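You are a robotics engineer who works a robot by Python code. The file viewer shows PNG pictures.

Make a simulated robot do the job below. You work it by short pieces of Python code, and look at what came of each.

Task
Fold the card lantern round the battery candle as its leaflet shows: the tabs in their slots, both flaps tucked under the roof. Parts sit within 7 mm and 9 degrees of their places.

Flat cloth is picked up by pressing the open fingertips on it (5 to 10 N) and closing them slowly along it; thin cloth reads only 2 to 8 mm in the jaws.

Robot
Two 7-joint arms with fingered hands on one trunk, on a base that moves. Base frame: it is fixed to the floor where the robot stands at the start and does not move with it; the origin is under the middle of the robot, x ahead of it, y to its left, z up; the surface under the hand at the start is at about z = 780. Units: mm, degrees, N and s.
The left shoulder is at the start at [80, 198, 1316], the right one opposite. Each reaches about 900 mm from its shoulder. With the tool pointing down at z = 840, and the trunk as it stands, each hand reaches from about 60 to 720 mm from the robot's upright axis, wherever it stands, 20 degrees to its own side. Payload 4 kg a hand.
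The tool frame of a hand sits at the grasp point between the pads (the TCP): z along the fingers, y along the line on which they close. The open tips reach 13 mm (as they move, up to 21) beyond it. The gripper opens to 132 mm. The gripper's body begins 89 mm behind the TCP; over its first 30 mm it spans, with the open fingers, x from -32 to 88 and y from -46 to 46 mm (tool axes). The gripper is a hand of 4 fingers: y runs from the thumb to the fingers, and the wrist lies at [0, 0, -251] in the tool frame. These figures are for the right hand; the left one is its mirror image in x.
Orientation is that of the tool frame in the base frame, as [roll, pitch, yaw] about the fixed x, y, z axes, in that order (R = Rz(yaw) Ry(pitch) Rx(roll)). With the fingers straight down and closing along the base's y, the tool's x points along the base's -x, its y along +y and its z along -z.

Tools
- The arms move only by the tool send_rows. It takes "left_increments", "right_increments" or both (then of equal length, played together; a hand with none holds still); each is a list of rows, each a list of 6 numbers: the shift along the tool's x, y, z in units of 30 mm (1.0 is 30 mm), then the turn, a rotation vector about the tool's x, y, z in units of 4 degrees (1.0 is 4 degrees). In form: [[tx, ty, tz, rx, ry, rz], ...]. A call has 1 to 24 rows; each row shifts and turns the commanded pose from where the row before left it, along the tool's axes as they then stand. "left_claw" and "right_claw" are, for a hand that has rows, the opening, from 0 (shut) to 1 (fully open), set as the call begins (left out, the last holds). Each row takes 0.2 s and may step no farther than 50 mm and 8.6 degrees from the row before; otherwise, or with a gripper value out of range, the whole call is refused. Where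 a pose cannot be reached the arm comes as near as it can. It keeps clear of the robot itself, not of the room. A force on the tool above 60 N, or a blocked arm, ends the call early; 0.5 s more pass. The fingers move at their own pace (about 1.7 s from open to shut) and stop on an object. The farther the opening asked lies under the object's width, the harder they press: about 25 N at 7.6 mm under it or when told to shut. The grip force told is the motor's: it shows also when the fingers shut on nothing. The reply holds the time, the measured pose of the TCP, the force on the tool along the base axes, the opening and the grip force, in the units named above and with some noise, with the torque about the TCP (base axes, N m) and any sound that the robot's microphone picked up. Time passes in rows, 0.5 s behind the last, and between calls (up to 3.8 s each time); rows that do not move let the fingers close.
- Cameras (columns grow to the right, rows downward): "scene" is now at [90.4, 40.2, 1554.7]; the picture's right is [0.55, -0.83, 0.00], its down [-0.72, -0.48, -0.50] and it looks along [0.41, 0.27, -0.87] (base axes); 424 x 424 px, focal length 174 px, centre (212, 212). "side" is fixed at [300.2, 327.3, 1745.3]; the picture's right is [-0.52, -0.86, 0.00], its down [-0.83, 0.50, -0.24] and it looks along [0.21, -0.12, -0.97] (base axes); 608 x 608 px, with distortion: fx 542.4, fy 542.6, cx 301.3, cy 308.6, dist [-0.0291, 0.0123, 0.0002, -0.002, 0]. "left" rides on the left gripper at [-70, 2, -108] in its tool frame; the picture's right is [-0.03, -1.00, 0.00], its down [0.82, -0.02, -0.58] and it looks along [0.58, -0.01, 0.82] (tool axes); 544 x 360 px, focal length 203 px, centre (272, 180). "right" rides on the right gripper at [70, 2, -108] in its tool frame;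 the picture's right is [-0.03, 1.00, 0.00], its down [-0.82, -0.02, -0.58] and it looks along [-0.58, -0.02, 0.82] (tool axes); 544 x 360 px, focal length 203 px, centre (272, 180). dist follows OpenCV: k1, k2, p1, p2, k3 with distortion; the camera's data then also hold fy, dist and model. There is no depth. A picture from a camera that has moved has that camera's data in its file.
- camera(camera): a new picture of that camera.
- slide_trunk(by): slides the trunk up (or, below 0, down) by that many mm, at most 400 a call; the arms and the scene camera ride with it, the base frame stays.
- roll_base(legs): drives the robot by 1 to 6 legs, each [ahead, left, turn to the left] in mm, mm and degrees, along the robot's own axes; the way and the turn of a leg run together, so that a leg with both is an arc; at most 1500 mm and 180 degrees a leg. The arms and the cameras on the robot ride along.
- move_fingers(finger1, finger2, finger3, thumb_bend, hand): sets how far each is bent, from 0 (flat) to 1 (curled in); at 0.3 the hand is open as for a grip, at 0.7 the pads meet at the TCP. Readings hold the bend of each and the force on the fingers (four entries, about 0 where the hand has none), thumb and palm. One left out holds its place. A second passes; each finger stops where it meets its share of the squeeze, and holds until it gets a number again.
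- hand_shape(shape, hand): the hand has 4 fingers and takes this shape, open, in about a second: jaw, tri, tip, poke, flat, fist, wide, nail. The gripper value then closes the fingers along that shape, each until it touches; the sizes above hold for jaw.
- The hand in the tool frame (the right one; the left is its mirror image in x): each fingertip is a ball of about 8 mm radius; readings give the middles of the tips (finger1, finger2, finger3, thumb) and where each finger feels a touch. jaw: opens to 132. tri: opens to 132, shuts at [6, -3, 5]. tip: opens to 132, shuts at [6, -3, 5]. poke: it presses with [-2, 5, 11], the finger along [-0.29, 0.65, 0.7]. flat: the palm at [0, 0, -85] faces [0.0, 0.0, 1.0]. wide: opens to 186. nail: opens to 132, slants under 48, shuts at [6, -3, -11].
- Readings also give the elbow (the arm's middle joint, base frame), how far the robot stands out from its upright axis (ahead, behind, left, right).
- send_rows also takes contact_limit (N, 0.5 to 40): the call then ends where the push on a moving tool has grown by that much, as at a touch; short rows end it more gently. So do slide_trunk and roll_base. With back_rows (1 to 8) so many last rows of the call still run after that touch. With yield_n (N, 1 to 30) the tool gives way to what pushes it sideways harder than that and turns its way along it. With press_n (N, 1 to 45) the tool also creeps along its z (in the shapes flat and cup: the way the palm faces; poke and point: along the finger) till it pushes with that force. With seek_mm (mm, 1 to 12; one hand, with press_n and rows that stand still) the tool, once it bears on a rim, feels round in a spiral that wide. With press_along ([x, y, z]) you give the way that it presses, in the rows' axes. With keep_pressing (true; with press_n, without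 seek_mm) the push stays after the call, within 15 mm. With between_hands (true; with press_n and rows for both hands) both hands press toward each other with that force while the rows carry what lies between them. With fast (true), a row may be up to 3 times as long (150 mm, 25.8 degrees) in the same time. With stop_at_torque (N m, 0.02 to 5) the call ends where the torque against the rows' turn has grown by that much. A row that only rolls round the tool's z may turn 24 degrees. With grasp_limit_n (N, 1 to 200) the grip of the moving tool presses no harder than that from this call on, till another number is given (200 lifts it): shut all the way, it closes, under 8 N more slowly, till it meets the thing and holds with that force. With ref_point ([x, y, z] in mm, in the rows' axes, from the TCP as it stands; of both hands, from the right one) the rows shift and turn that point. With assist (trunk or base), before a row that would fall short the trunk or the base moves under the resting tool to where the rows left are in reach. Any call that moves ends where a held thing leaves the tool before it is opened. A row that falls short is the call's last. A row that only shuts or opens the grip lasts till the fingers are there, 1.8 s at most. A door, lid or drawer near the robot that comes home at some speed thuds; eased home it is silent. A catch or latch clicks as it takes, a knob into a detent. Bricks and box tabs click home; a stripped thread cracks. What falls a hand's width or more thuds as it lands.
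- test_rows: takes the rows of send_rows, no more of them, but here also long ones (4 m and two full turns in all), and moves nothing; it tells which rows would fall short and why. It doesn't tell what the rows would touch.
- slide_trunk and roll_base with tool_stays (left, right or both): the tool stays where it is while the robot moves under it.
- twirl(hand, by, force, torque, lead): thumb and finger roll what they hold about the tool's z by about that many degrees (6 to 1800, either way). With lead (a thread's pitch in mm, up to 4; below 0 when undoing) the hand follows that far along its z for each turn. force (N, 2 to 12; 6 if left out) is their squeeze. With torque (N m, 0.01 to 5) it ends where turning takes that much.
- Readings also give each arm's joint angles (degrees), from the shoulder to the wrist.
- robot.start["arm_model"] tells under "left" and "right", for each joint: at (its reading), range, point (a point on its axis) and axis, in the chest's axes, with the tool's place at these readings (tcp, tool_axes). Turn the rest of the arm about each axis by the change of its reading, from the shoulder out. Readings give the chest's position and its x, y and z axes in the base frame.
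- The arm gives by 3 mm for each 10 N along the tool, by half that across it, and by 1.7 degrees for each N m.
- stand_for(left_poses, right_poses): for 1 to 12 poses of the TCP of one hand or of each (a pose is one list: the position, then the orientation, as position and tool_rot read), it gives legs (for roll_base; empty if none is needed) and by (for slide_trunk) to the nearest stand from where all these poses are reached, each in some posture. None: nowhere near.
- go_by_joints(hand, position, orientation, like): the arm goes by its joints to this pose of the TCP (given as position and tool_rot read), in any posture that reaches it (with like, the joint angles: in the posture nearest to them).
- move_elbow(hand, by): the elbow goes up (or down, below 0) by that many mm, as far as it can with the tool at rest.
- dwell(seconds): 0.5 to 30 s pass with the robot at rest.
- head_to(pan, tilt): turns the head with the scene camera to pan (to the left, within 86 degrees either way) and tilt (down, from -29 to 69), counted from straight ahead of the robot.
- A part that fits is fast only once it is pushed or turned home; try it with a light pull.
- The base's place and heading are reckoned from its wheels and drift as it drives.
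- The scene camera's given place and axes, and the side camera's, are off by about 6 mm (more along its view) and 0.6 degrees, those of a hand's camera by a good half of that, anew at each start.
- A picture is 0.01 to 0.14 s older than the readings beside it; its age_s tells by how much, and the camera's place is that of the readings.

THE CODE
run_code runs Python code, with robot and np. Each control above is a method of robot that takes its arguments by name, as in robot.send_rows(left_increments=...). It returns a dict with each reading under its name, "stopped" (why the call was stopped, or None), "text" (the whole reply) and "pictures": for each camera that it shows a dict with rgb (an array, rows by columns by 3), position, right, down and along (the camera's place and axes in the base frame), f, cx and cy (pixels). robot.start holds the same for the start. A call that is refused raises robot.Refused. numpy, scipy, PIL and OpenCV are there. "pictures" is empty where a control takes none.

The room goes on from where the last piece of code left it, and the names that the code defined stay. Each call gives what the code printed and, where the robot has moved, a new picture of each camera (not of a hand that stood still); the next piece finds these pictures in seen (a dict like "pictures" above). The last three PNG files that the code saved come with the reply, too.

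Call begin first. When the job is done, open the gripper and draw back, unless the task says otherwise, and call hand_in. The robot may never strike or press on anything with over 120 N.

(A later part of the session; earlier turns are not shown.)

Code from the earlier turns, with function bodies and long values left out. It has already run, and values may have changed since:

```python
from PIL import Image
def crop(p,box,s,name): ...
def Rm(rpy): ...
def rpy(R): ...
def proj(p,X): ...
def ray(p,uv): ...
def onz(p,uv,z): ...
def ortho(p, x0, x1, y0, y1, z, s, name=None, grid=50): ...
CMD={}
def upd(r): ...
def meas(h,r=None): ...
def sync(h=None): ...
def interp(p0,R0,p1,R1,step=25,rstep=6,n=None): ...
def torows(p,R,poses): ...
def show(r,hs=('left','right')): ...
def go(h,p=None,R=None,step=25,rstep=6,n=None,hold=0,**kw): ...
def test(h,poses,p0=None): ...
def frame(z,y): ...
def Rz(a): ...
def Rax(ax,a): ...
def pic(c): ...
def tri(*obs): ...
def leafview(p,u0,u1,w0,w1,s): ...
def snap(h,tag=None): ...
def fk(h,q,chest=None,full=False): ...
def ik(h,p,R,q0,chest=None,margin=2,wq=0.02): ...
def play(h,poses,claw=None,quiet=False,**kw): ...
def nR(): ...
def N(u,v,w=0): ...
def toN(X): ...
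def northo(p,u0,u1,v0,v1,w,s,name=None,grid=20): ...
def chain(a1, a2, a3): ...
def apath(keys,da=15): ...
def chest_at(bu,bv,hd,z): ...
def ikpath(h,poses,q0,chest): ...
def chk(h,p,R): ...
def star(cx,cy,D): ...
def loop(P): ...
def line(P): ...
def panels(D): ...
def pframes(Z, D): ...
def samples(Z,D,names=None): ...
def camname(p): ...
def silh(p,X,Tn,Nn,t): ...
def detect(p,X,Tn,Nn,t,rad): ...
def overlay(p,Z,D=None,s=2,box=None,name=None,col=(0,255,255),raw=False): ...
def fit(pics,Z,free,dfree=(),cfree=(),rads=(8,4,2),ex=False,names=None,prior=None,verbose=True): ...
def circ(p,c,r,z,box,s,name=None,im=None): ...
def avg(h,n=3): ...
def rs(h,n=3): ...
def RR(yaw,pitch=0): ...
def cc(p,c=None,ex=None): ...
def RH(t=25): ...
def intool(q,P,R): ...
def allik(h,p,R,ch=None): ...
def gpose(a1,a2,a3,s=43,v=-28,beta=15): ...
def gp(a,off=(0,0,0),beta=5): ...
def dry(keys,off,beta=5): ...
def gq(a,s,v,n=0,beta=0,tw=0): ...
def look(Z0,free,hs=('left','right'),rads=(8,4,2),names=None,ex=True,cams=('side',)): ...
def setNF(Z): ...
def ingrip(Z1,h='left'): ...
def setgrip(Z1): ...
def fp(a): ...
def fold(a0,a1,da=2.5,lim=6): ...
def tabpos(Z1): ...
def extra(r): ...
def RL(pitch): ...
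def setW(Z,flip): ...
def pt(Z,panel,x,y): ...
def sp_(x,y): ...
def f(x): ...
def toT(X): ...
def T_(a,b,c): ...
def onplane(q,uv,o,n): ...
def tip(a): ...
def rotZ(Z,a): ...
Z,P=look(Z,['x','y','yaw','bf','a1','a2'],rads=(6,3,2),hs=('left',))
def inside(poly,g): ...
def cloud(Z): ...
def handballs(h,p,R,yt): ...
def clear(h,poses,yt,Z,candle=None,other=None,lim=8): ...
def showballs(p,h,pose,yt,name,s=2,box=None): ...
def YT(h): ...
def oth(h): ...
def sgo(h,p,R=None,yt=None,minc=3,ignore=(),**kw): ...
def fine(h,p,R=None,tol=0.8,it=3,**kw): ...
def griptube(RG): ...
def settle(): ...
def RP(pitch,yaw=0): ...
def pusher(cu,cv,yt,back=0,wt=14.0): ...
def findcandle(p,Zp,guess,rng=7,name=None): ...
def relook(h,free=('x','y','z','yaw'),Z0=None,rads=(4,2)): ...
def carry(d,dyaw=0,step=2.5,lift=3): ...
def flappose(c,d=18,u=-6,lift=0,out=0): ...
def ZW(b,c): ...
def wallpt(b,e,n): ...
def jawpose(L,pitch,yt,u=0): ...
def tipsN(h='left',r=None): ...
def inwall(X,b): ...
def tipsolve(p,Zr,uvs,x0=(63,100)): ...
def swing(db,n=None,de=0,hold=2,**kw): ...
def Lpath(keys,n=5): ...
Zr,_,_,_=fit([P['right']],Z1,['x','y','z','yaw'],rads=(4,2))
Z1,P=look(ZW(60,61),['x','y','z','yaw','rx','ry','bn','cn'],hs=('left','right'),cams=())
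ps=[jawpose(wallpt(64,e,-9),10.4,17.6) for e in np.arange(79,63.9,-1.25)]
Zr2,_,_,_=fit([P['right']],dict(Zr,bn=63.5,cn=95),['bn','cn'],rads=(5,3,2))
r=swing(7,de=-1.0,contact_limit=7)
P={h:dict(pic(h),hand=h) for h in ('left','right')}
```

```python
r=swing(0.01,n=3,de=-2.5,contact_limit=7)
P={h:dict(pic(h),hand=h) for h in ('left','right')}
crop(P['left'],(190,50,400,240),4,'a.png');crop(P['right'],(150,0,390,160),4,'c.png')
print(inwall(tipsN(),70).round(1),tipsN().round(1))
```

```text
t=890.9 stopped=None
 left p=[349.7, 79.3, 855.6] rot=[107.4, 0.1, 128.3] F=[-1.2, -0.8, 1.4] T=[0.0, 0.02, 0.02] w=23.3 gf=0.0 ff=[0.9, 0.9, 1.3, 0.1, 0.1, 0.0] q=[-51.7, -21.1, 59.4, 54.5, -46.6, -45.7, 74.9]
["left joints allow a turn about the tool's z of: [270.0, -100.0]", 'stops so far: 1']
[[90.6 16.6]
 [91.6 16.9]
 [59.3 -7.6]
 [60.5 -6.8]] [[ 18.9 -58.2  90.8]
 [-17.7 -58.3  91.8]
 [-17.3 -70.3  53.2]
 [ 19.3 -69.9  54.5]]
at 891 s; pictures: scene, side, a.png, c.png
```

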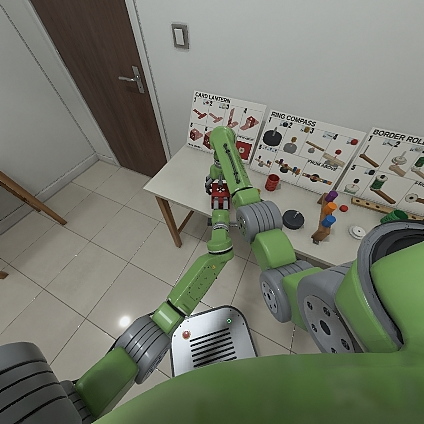

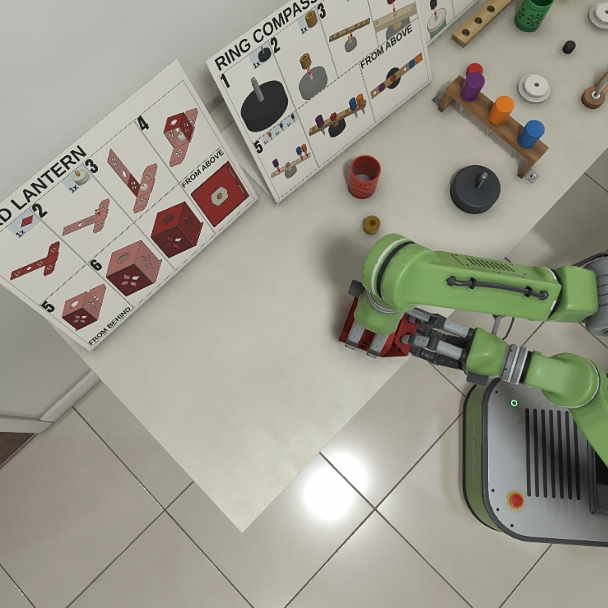

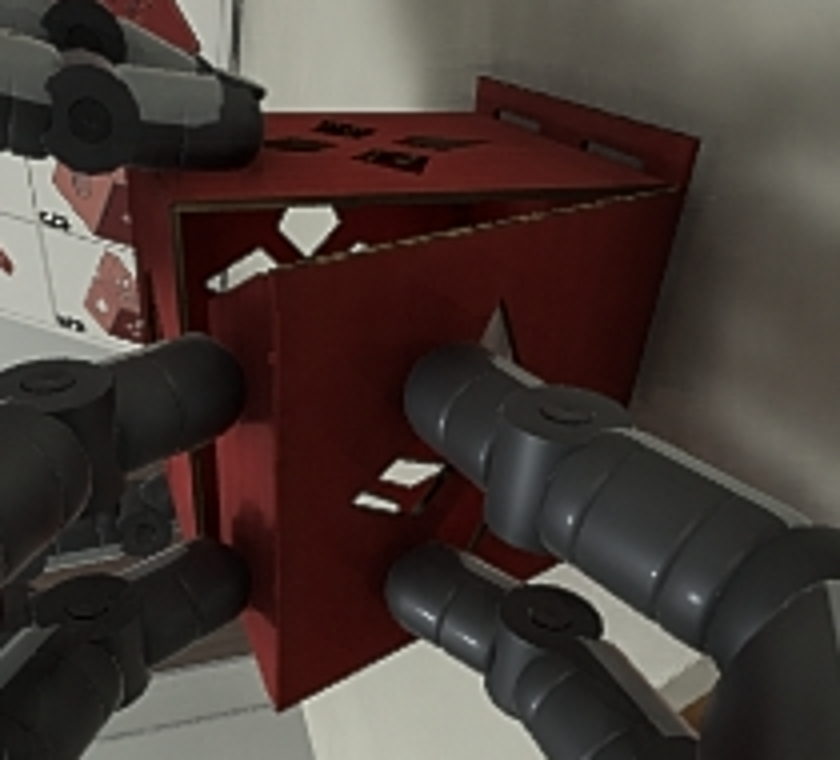

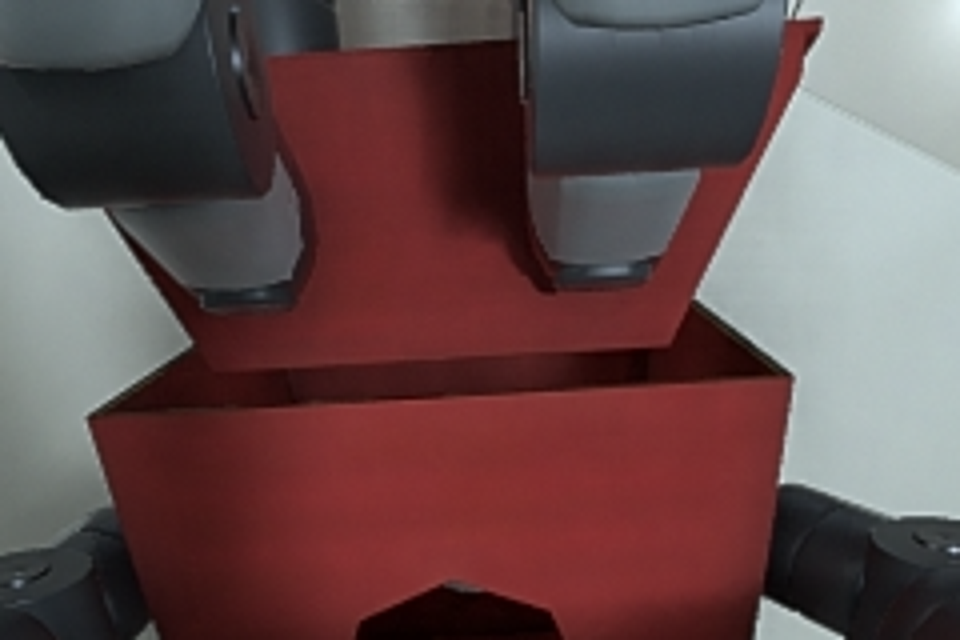

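```python
r=swing(1,n=2,de=-0.8,contact_limit=5,hold=0)
r=swing(4,de=0,contact_limit=4)
P={h:dict(pic(h),hand=h) for h in ('left','right')}
crop(P['left'],(170,50,380,240),4,'a.png');crop(P['right'],(150,0,390,160),4,'c.png')
print(inwall(tipsN(),75.5).round(1),tipsN().round(1))
```

```text
t=891.6 stopped=None
 left p=[350.4, 79.5, 855.6] rot=[108.2, 0.1, 128.3] F=[-1.0, 0.1, 1.9] T=[-0.01, 0.0, 0.03] w=23.1 gf=0.1 ff=[1.0, 0.7, 0.1, 0.0, 0.0, 0.0] q=[-51.5, -20.9, 59.9, 53.8, -45.0, -46.0, 73.8]
["left joints allow a turn about the tool's z of: [270.0, -100.0]", 'stops so far: 1']
t=893.4 stopped=None
 left p=[354.4, 83.7, 855.3] rot=[112.1, 0.2, 128.4] F=[-1.1, -1.8, 1.6] T=[0.04, -0.02, 0.0] w=23.1 gf=0.0 ff=[0.6, 1.1, 0.8, 0.0, 0.1, 0.0] q=[-50.4, -20.6, 64.4, 50.3, -36.9, -48.6, 68.0]
["left joints allow a turn about the tool's z of: [250.0, -110.0]", 'stops so far: 1']
[[89.2 14.3]
 [87.8 15.4]
 [57.1 -9.4]
 [58.2 -7.9]] [[ 18.1 -51.4  89.9]
 [-17.4 -49.9  88.9]
 [-17.7 -66.3  52.9]
 [ 18.8 -65.   54.3]]
at 893 s; pictures: scene, left, side, a.png, c.png
```

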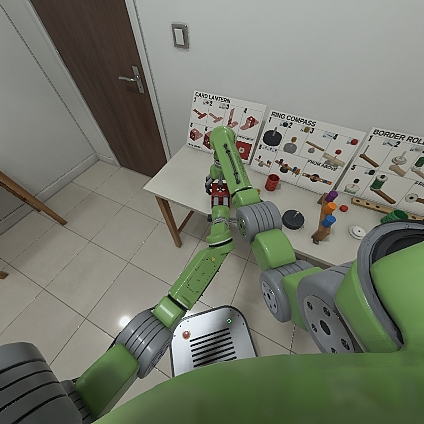

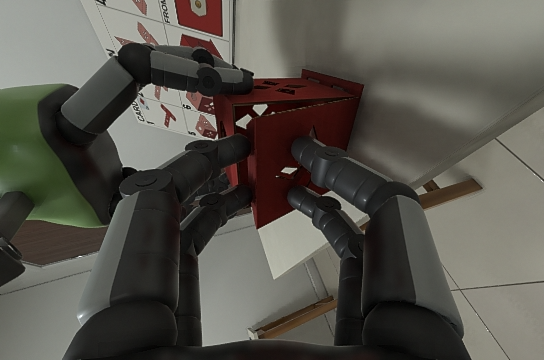

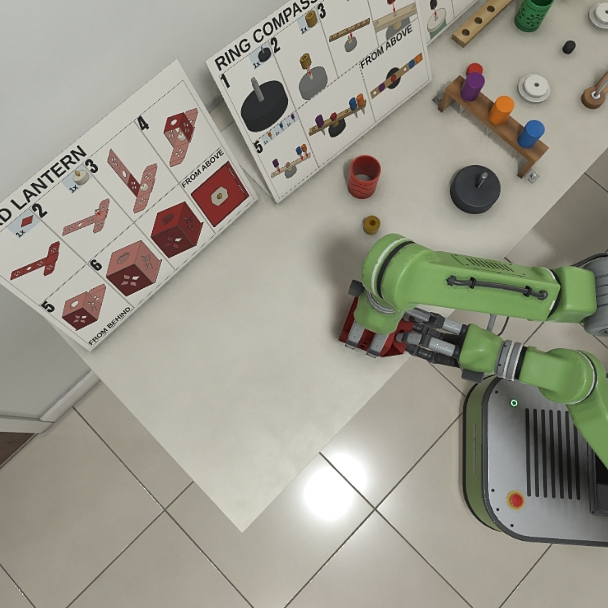

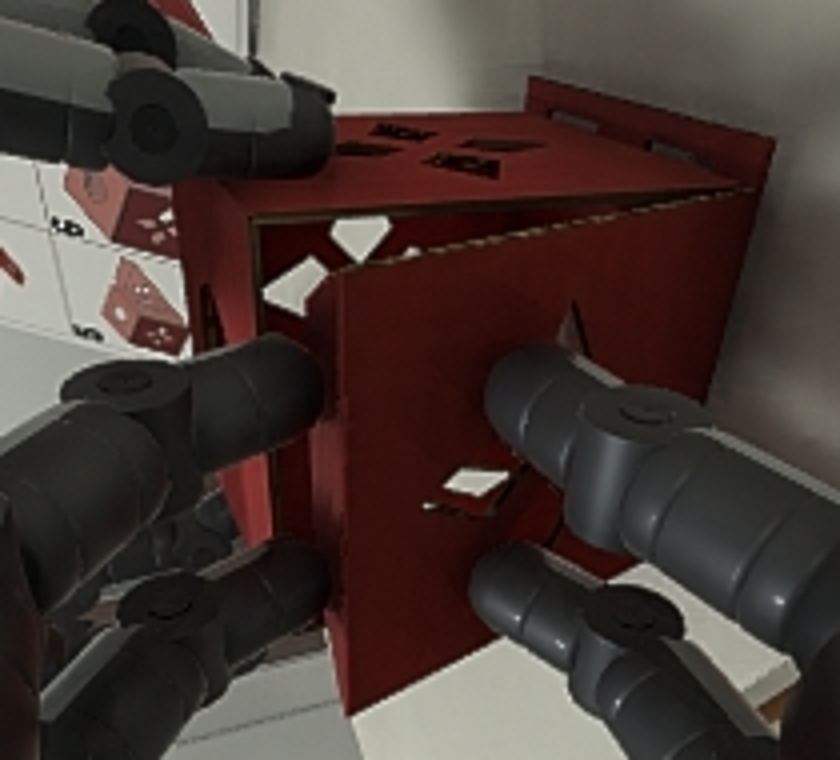

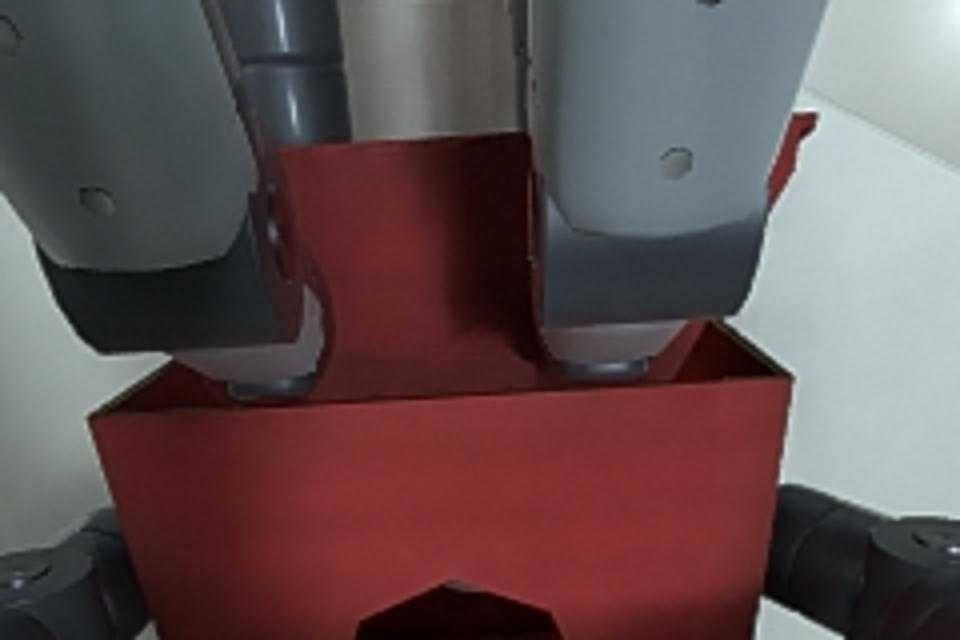

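```python
yt=19.6
ps=Lpath([(76.2,57.6,22),(78,60,20.6),(79.5,62.2,20),(81.3,66.5,20.3),(84,68,20)],3)
print([tuple(toN(p)[1:].round(1)) for p,R in [CMD['left']]+ps[:4]])
r=play('left',ps+[ps[-1]]*2,contact_limit=6);print(extra(r))
P={h:dict(pic(h),hand=h) for h in ('left','right')}
crop(P['left'],(170,50,380,240),4,'a.png');crop(P['right'],(150,0,390,240),4,'c.png')
print(inwall(tipsN(),84).round(1),tipsN().round(1))
```

```text
[(np.float64(-63.8), np.float64(74.0)), (np.float64(-62.9), np.float64(74.8)), (np.float64(-62.7), np.float64(75.8)), (np.float64(-62.4), np.float64(76.8)), (np.float64(-62.1), np.float64(77.7))]
t=896.4 stopped=None
 left p=[359.4, 87.1, 868.3] rot=[110.0, 0.0, 128.4] F=[-0.2, -0.2, -0.1] T=[-0.04, 0.03, 0.0] w=22.8 gf=0.1 ff=[0.1, 0.1, 0.1, 0.1, 0.0, 0.0] q=[-50.3, -19.7, 63.7, 51.0, -39.2, -47.7, 68.7]
["left joints allow a turn about the tool's z of: [260.0, -110.0]", 'stops so far: 1']
[[102.9   9.3]
 [102.    9.1]
 [ 67.2  -9.7]
 [ 68.5  -8.4]] [[ 18.6 -44.3 103.3]
 [-16.9 -44.5 102.4]
 [-17.3 -59.5  65.9]
 [ 19.2 -58.3  67.2]]
at 896 s; pictures: scene, left, side, a.png, c.png
```

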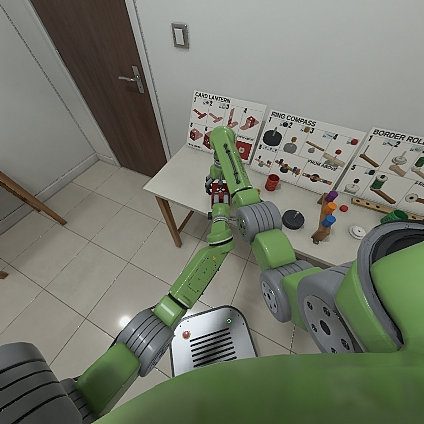

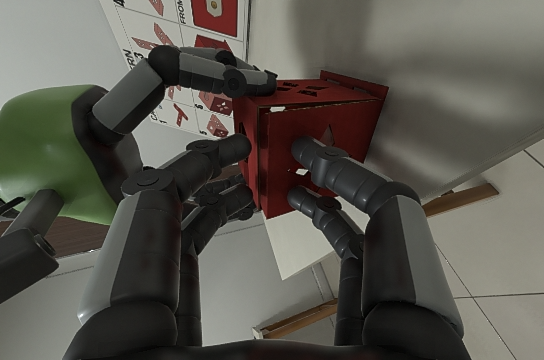

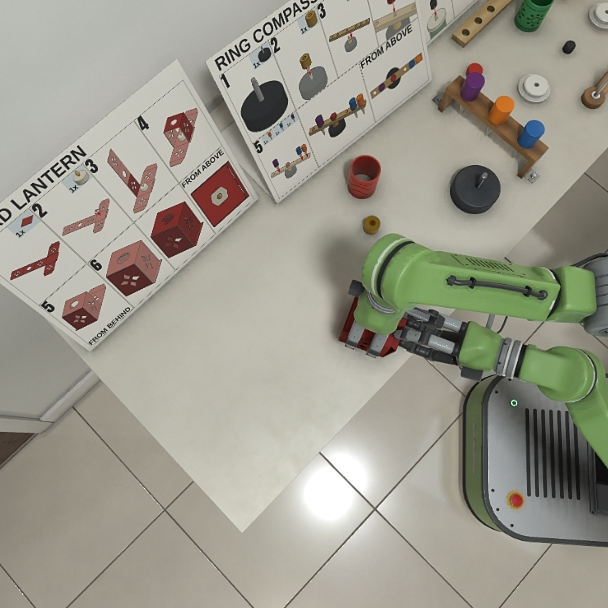

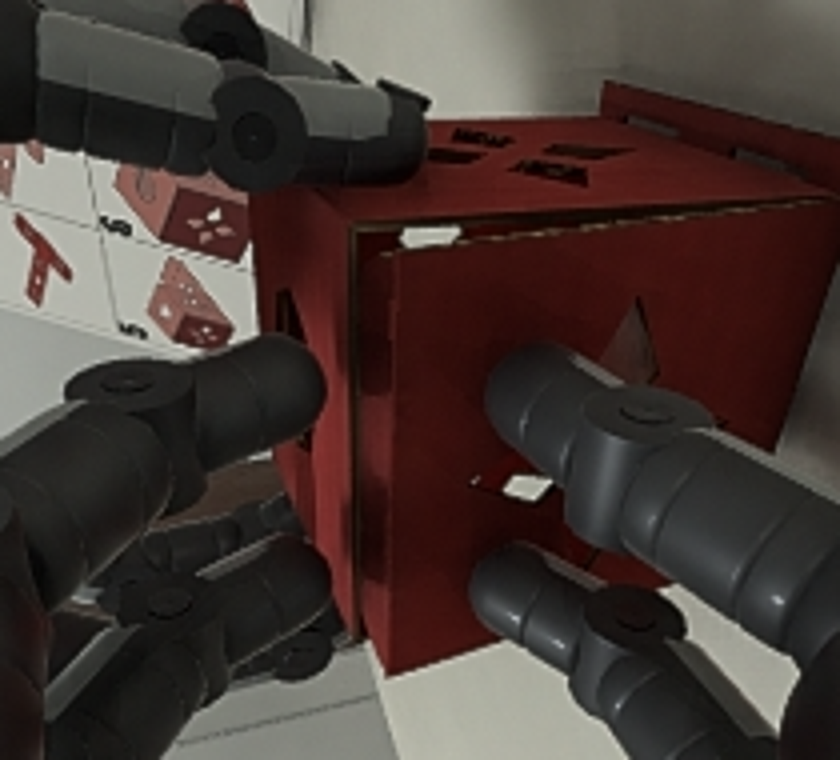

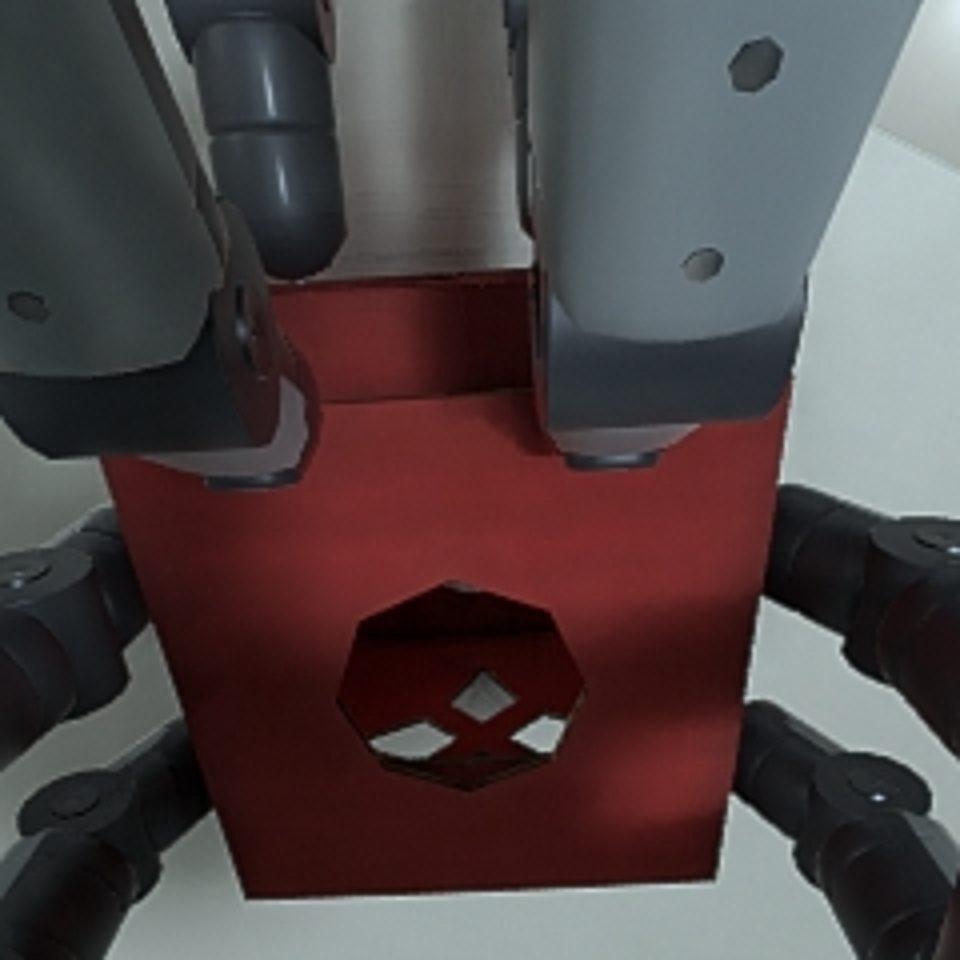

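```python
p0,R0=CMD['left'];dv=nR()@[0,1,0]
for k0,k1 in ((1,5),(6,8),(9,9),(10,10),(11,11),(12,12)):
    ps=[(p0+dv*k+np.array([0,0,.25*k]),R0) for k in np.arange(k0,k1+.1,1)]
    r=play('left',ps+[ps[-1]]*3,contact_limit=6,quiet=True);F=np.array(r.get('left_mean force',r['left_force']))
    print(k1,r['stopped'],r['left_finger forces'],(F@dv).round(1),tipsN()[2:,1].round(1),extra(r)[1:])
    if r['stopped'] or (k1>=8 and -F@dv>4.8): break
P={h:dict(pic(h),hand=h) for h in ('left','right')}
crop(P['left'],(200,50,410,240),4,'a.png')
p0,R0=CMD['left']
r=play('left',[(p0-dv*k,R0) for k in (2,4,7,10,15,22,30,40,40,40)]);print(extra(r))
r=upd(robot.dwell(seconds=3));print(extra(r))
Z1,P=look(ZW(90,90),['x','y','z','yaw','rx','ry','bn'],hs=('left','right'),cams=(),rads=(4,2))
crop(P['left'],(200,50,410,240),4,'b.png');crop(P['right'],(150,0,390,240),4,'c.png')
```

```text
5 None [0.0, 0.0, 3.1, 0.0, 0.0, 0.0] -3.1 [-55.3 -54.1] ['stops so far: 1']
8 None [0.0, 0.0, 1.9, 0.1, 0.0, 0.0] -2.4 [-52.1 -50.8] ['stops so far: 1']
9 None [0.0, 0.1, 3.4, 0.0, 0.1, 0.0] -3.3 [-51.2 -49.9] ['stops so far: 1']
10 None [0.0, 0.0, 5.0, 0.0, 0.0, 0.0] -4.6 [-49.9 -48.6] ['stops so far: 1']
11 None [0.0, 0.0, 6.0, 0.0, 0.1, 0.1] -6.0 [-49.8 -48.5] ['stops so far: 1']
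t=905.6 stopped=None
 left p=[336.7, 70.9, 872.5] rot=[109.9, 0.1, 128.5] F=[0.4, -0.3, 0.3] T=[0.0, 0.0, 0.0] w=22.2 gf=0.1 ff=[0.0, 0.1, 0.0, 0.0, 0.0, 0.0] q=[-52.6, -26.0, 65.9, 55.6, -39.8, -50.2, 70.9]
["left joints allow a turn about the tool's z of: [250.0, -110.0]", 'stops so far: 1']
['stops so far: 1']
{'x': 402.47, 'y': 121.18, 'z': 783.84, 'yaw': -51.17, 'rx': 0.36, 'ry': 0.65, 'bn': 91.91} n [89, 136] med [0.37, 0.45]
at 909 s; pictures: scene, left, side, a.png, b.png, c.png
```

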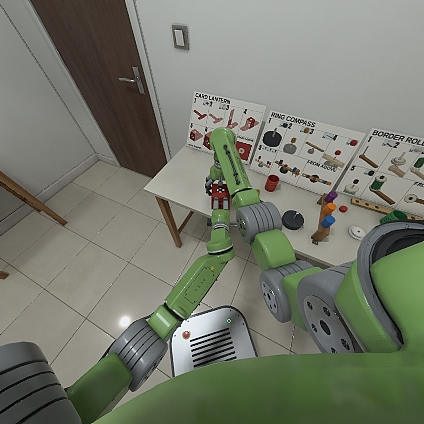

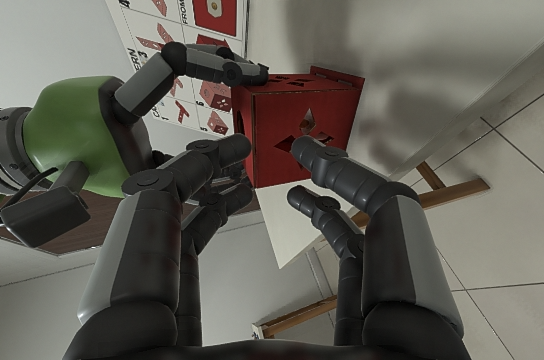

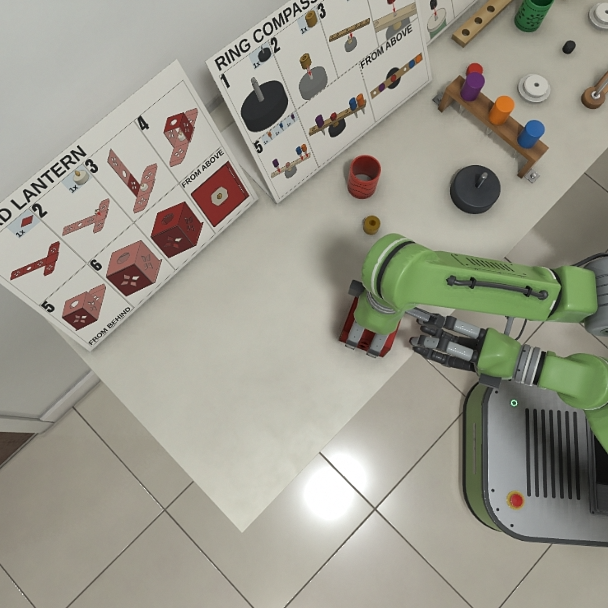

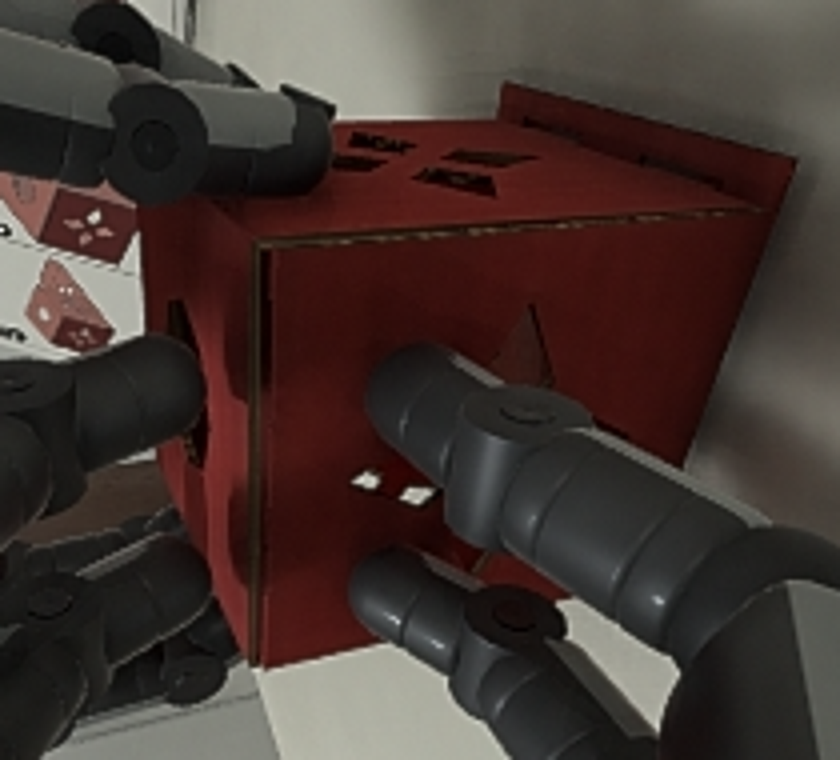

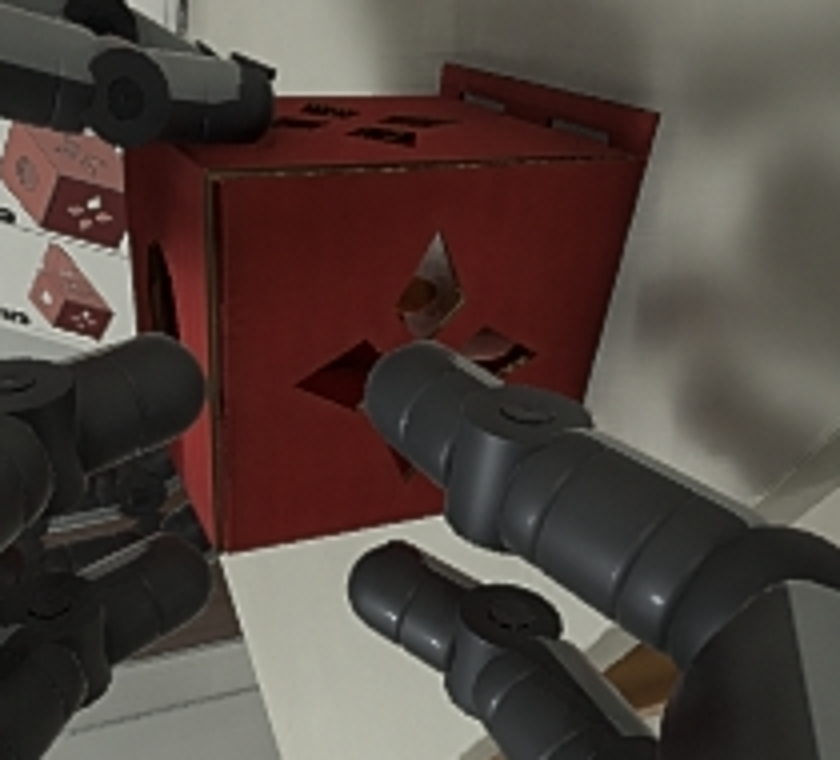

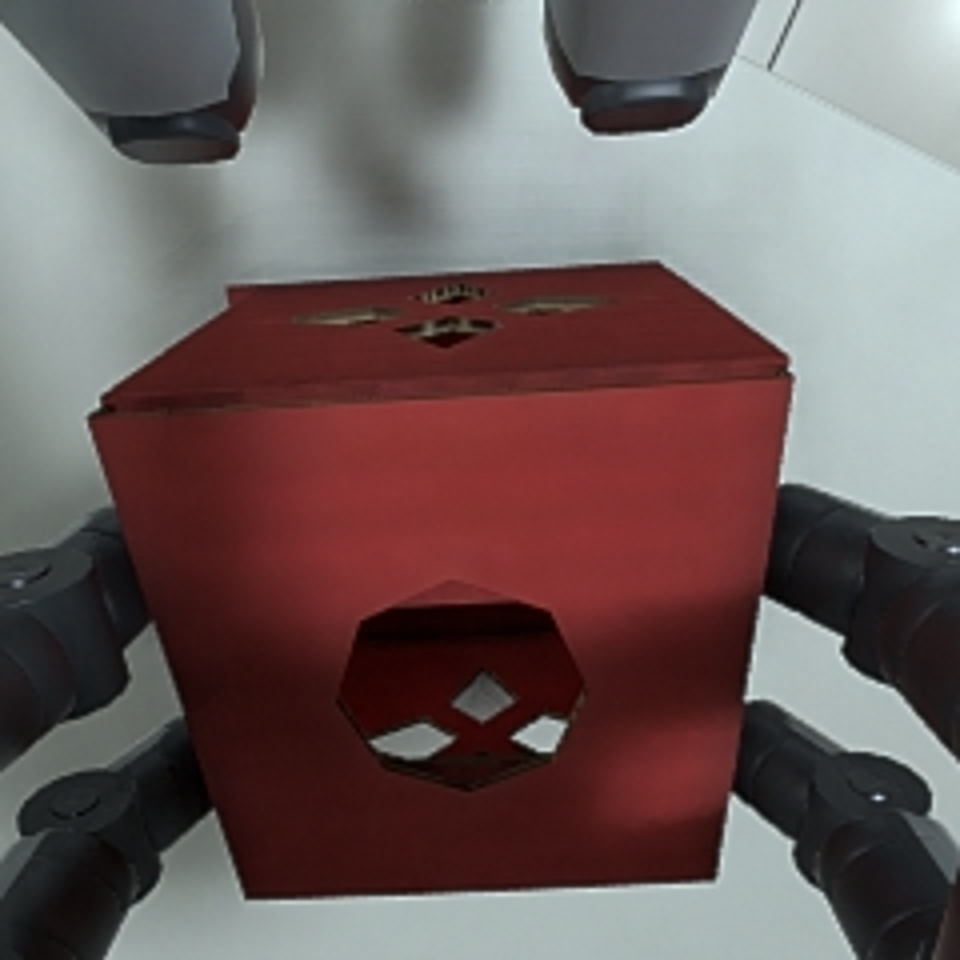

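```python
ps0=robot.start['pictures']['side'];print(ps0.keys())
Zs=dict(Z,x=430,y=133,yaw=-54,z=781.9,a1=0,a2=0,a3=0,bf=0,cf=0,bn=0,cn=0)
overlay(ps0,Zs,s=1.6,name='a.png')
pn=pic('side');Image.fromarray(pn['rgb']).resize((973,973)).save('b.png')
```

```text
dict_keys(['position', 'right', 'down', 'along', 'f', 'cx', 'cy', 'fy', 'dist', 'model', 'age_s', 'rgb'])
at 909 s; pictures: a.png, b.png
```

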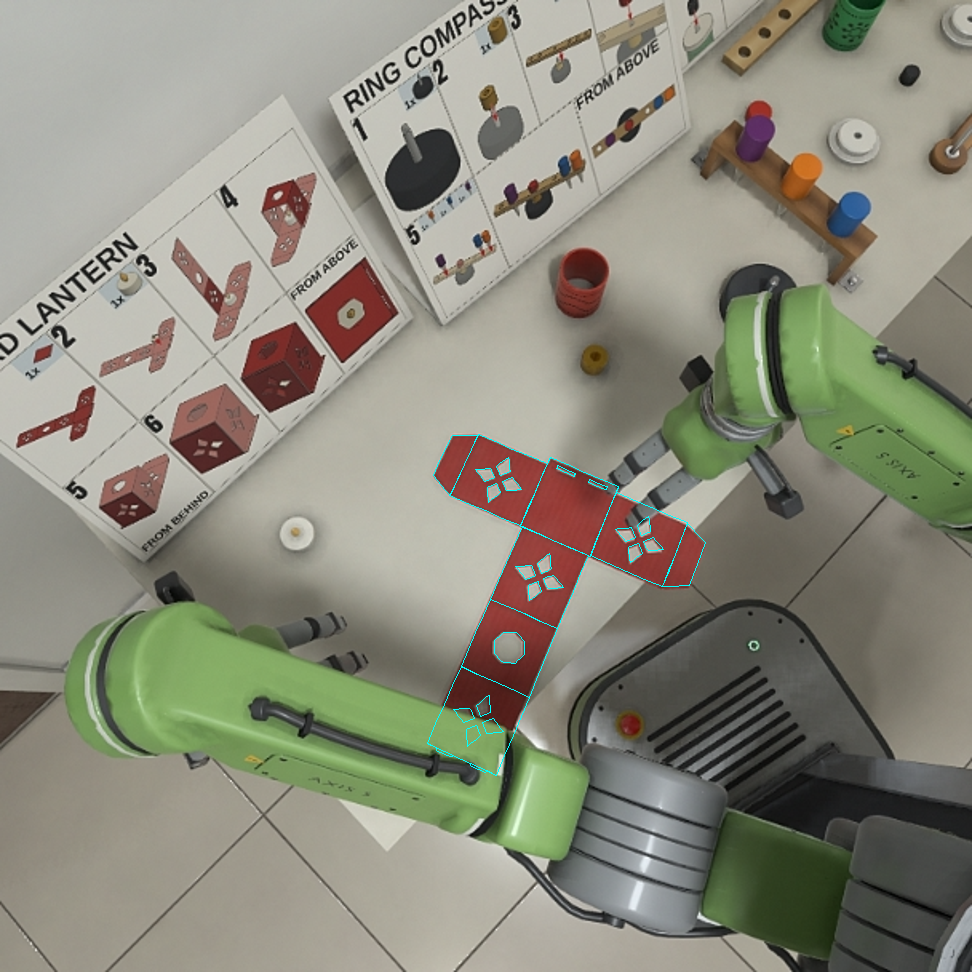

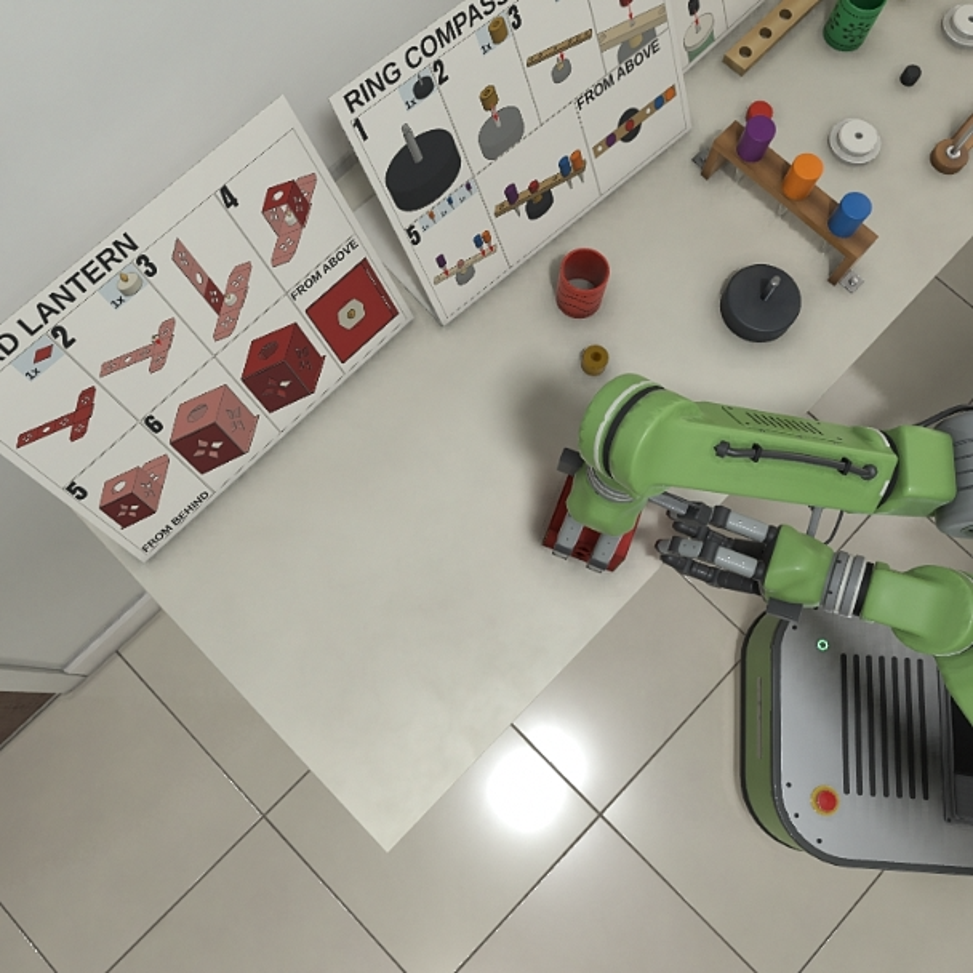

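```python
Z.update(x=403.0,y=122.3,yaw=-51.4,bn=91,cn=90);setW(Z,False)
rs('left');sgo('left',N(-30,-165,100),RL(22),step=20,minc=8)
rs('right')
carry(np.array([430-Z['x'],133-Z['y'],0]),-2.6)
setW(Z,False)
r=go('right',claw=0.85,hold=6);print(extra(r));rs('right')
p0,Q0=CMD['right']
sgo('right',p0+[0,0,75],step=8,contact_limit=4)
Z1,P=look(Z,['x','y','yaw','bf','bn','a1','a2','a3'],hs=('left','right'))
overlay(P['left'],Z1,s=4,box=(180,0,420,180),name='a.png');overlay(P['right'],Z1,s=4,box=(170,30,370,200),name='b.png')
```

```text
clear left []
t=912.0 stopped=None
 left p=[257.0, 41.5, 879.5] rot=[112.2, 0.2, 128.5] F=[-0.6, 0.5, -0.1] T=[-0.02, 0.0, 0.03] w=22.2 gf=0.1 ff=[0.0, 0.2, 0.0, 0.0, 0.1, 0.1] q=[-57.2, -46.2, 72.0, 71.8, -36.6, -57.4, 72.9]
t=917.3 stopped=None
 right p=[431.8, 136.7, 865.8] rot=[179.8, -0.2, -145.6] F=[0.0, -0.4, 0.8] T=[-0.02, 0.01, 0.03] w=78.1 gf=6.0 ff=[4.4, 4.3, 5.6, 0.0, 2.9, 0.0] q=[1.0, 28.9, 50.5, 24.7, 47.9, -131.0, -22.1]
settled [431.2, 135.5, 865.1] [0.03, -0.08, 1.06]
t=929.5 stopped=None
 right p=[431.2, 137.1, 864.0] rot=[179.8, -0.2, -145.6] F=[-0.1, -0.4, 1.3] T=[-0.03, 0.01, 0.0] w=112.9 gf=0.1 ff=[0.0, 0.0, 0.1, 0.0, 0.0, 0.1] q=[1.0, 28.6, 50.4, 25.0, 47.7, -130.7, -22.3]
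["right joints allow a turn about the tool's z of: [200.0, -160.0]", 'stops so far: 1']
clear right []
t=934.4 stopped=None
 right p=[431.5, 135.1, 939.6] rot=[179.8, 0.0, -145.4] F=[-0.7, 0.7, -0.4] T=[0.0, -0.01, 0.0] w=112.9 gf=0.1 ff=[0.0, 0.1, 0.0, 0.0, 0.1, 0.0] q=[1.1, 32.4, 60.3, 16.7, 54.7, -140.7, -15.4]
{'x': 429.49, 'y': 133.11, 'yaw': -54.38, 'bf': 96.7, 'bn': 91.42, 'a1': 89.29, 'a2': 89.94, 'a3': 86.06} n [150, 163, 115] med [0.81, 0.37, 0.43]
at 934 s; pictures: scene, right, left, side, a.png, b.png
```

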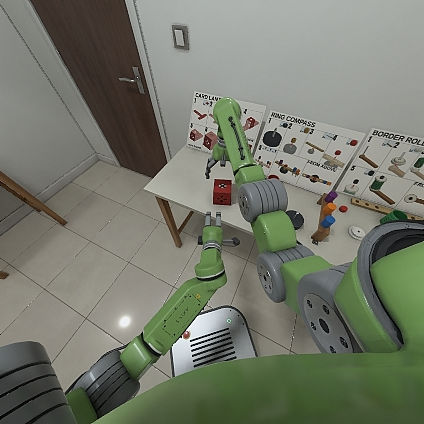

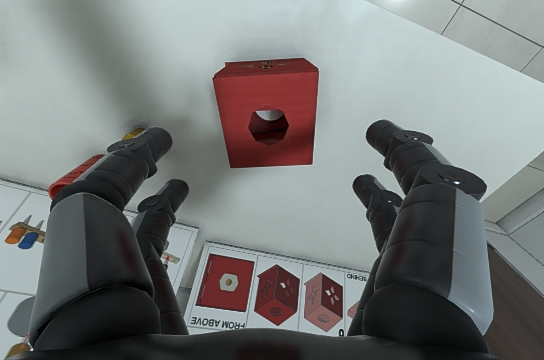

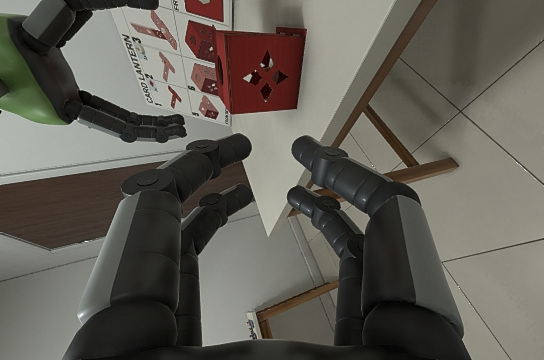

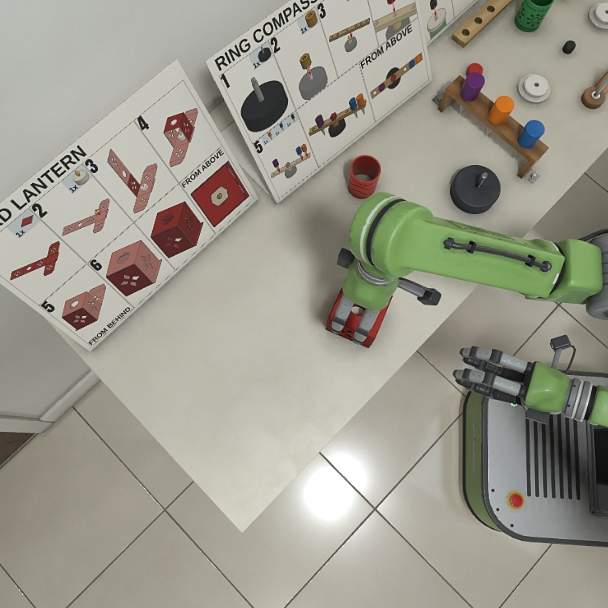

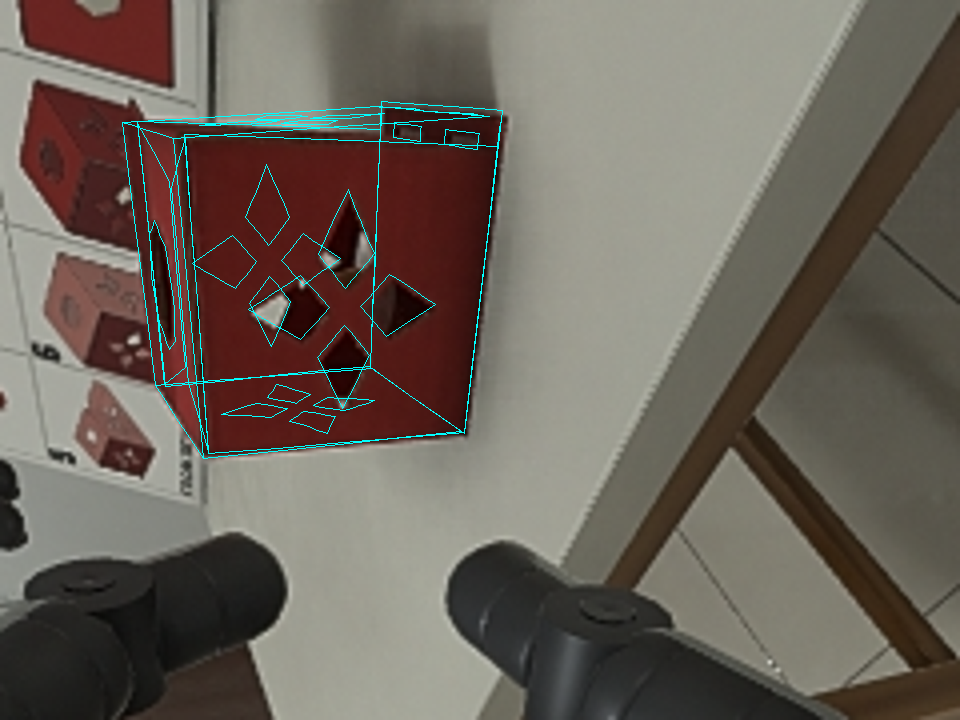

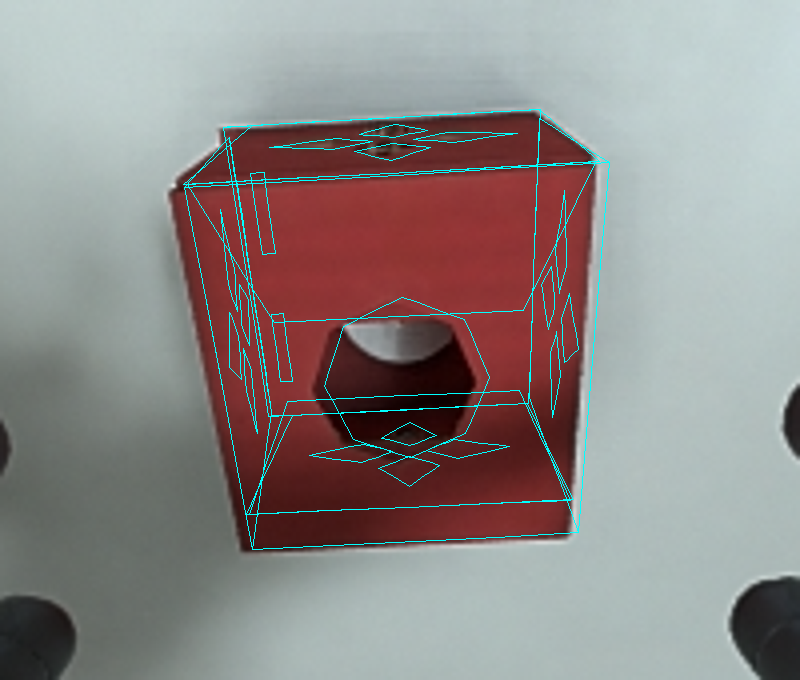

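```python
Z.update(x=429.6,y=133.1,yaw=-54.3,bf=91,bn=91,cf=90,cn=90);setW(Z,False)
RGn=frame([0,0,-1],nR()@[-1,0,0])
rs('right');sgo('right',N(0,70,135),RGn,step=12,minc=10)
fine('right',N(0,70,135),RGn,tol=1.5)
pr=pic('right');pr['hand']='right'
Zt,_,_,_=fit([pr],Z,['x','y','z','yaw'],rads=(6,4,2),names=['roof'])
crop(pr,(170,0,370,140),5,'a.png');overlay(pr,Zt,s=5,box=(170,0,370,140),name='b.png')
print(toN(cc(pr)['position']))
```

```text
clear right []
t=937.7 stopped=None
 right p=[486.9, 172.8, 917.2] rot=[179.8, 0.1, -144.6] F=[-0.7, 0.6, -0.2] T=[0.01, 0.01, 0.01] w=112.9 gf=0.1 ff=[0.1, 0.0, 0.0, 0.0, 0.1, 0.1] q=[3.2, 57.6, 26.3, 16.6, 43.8, -124.8, -29.4]
fine right [ 1.1 -0.1  0.1]
{'x': 425.45, 'y': 131.51, 'z': 805.77, 'yaw': -54.28} n [22] med [0.2]
[ -2.54   4.26 239.28]
at 940 s; pictures: scene, right, side, a.png, b.png
```

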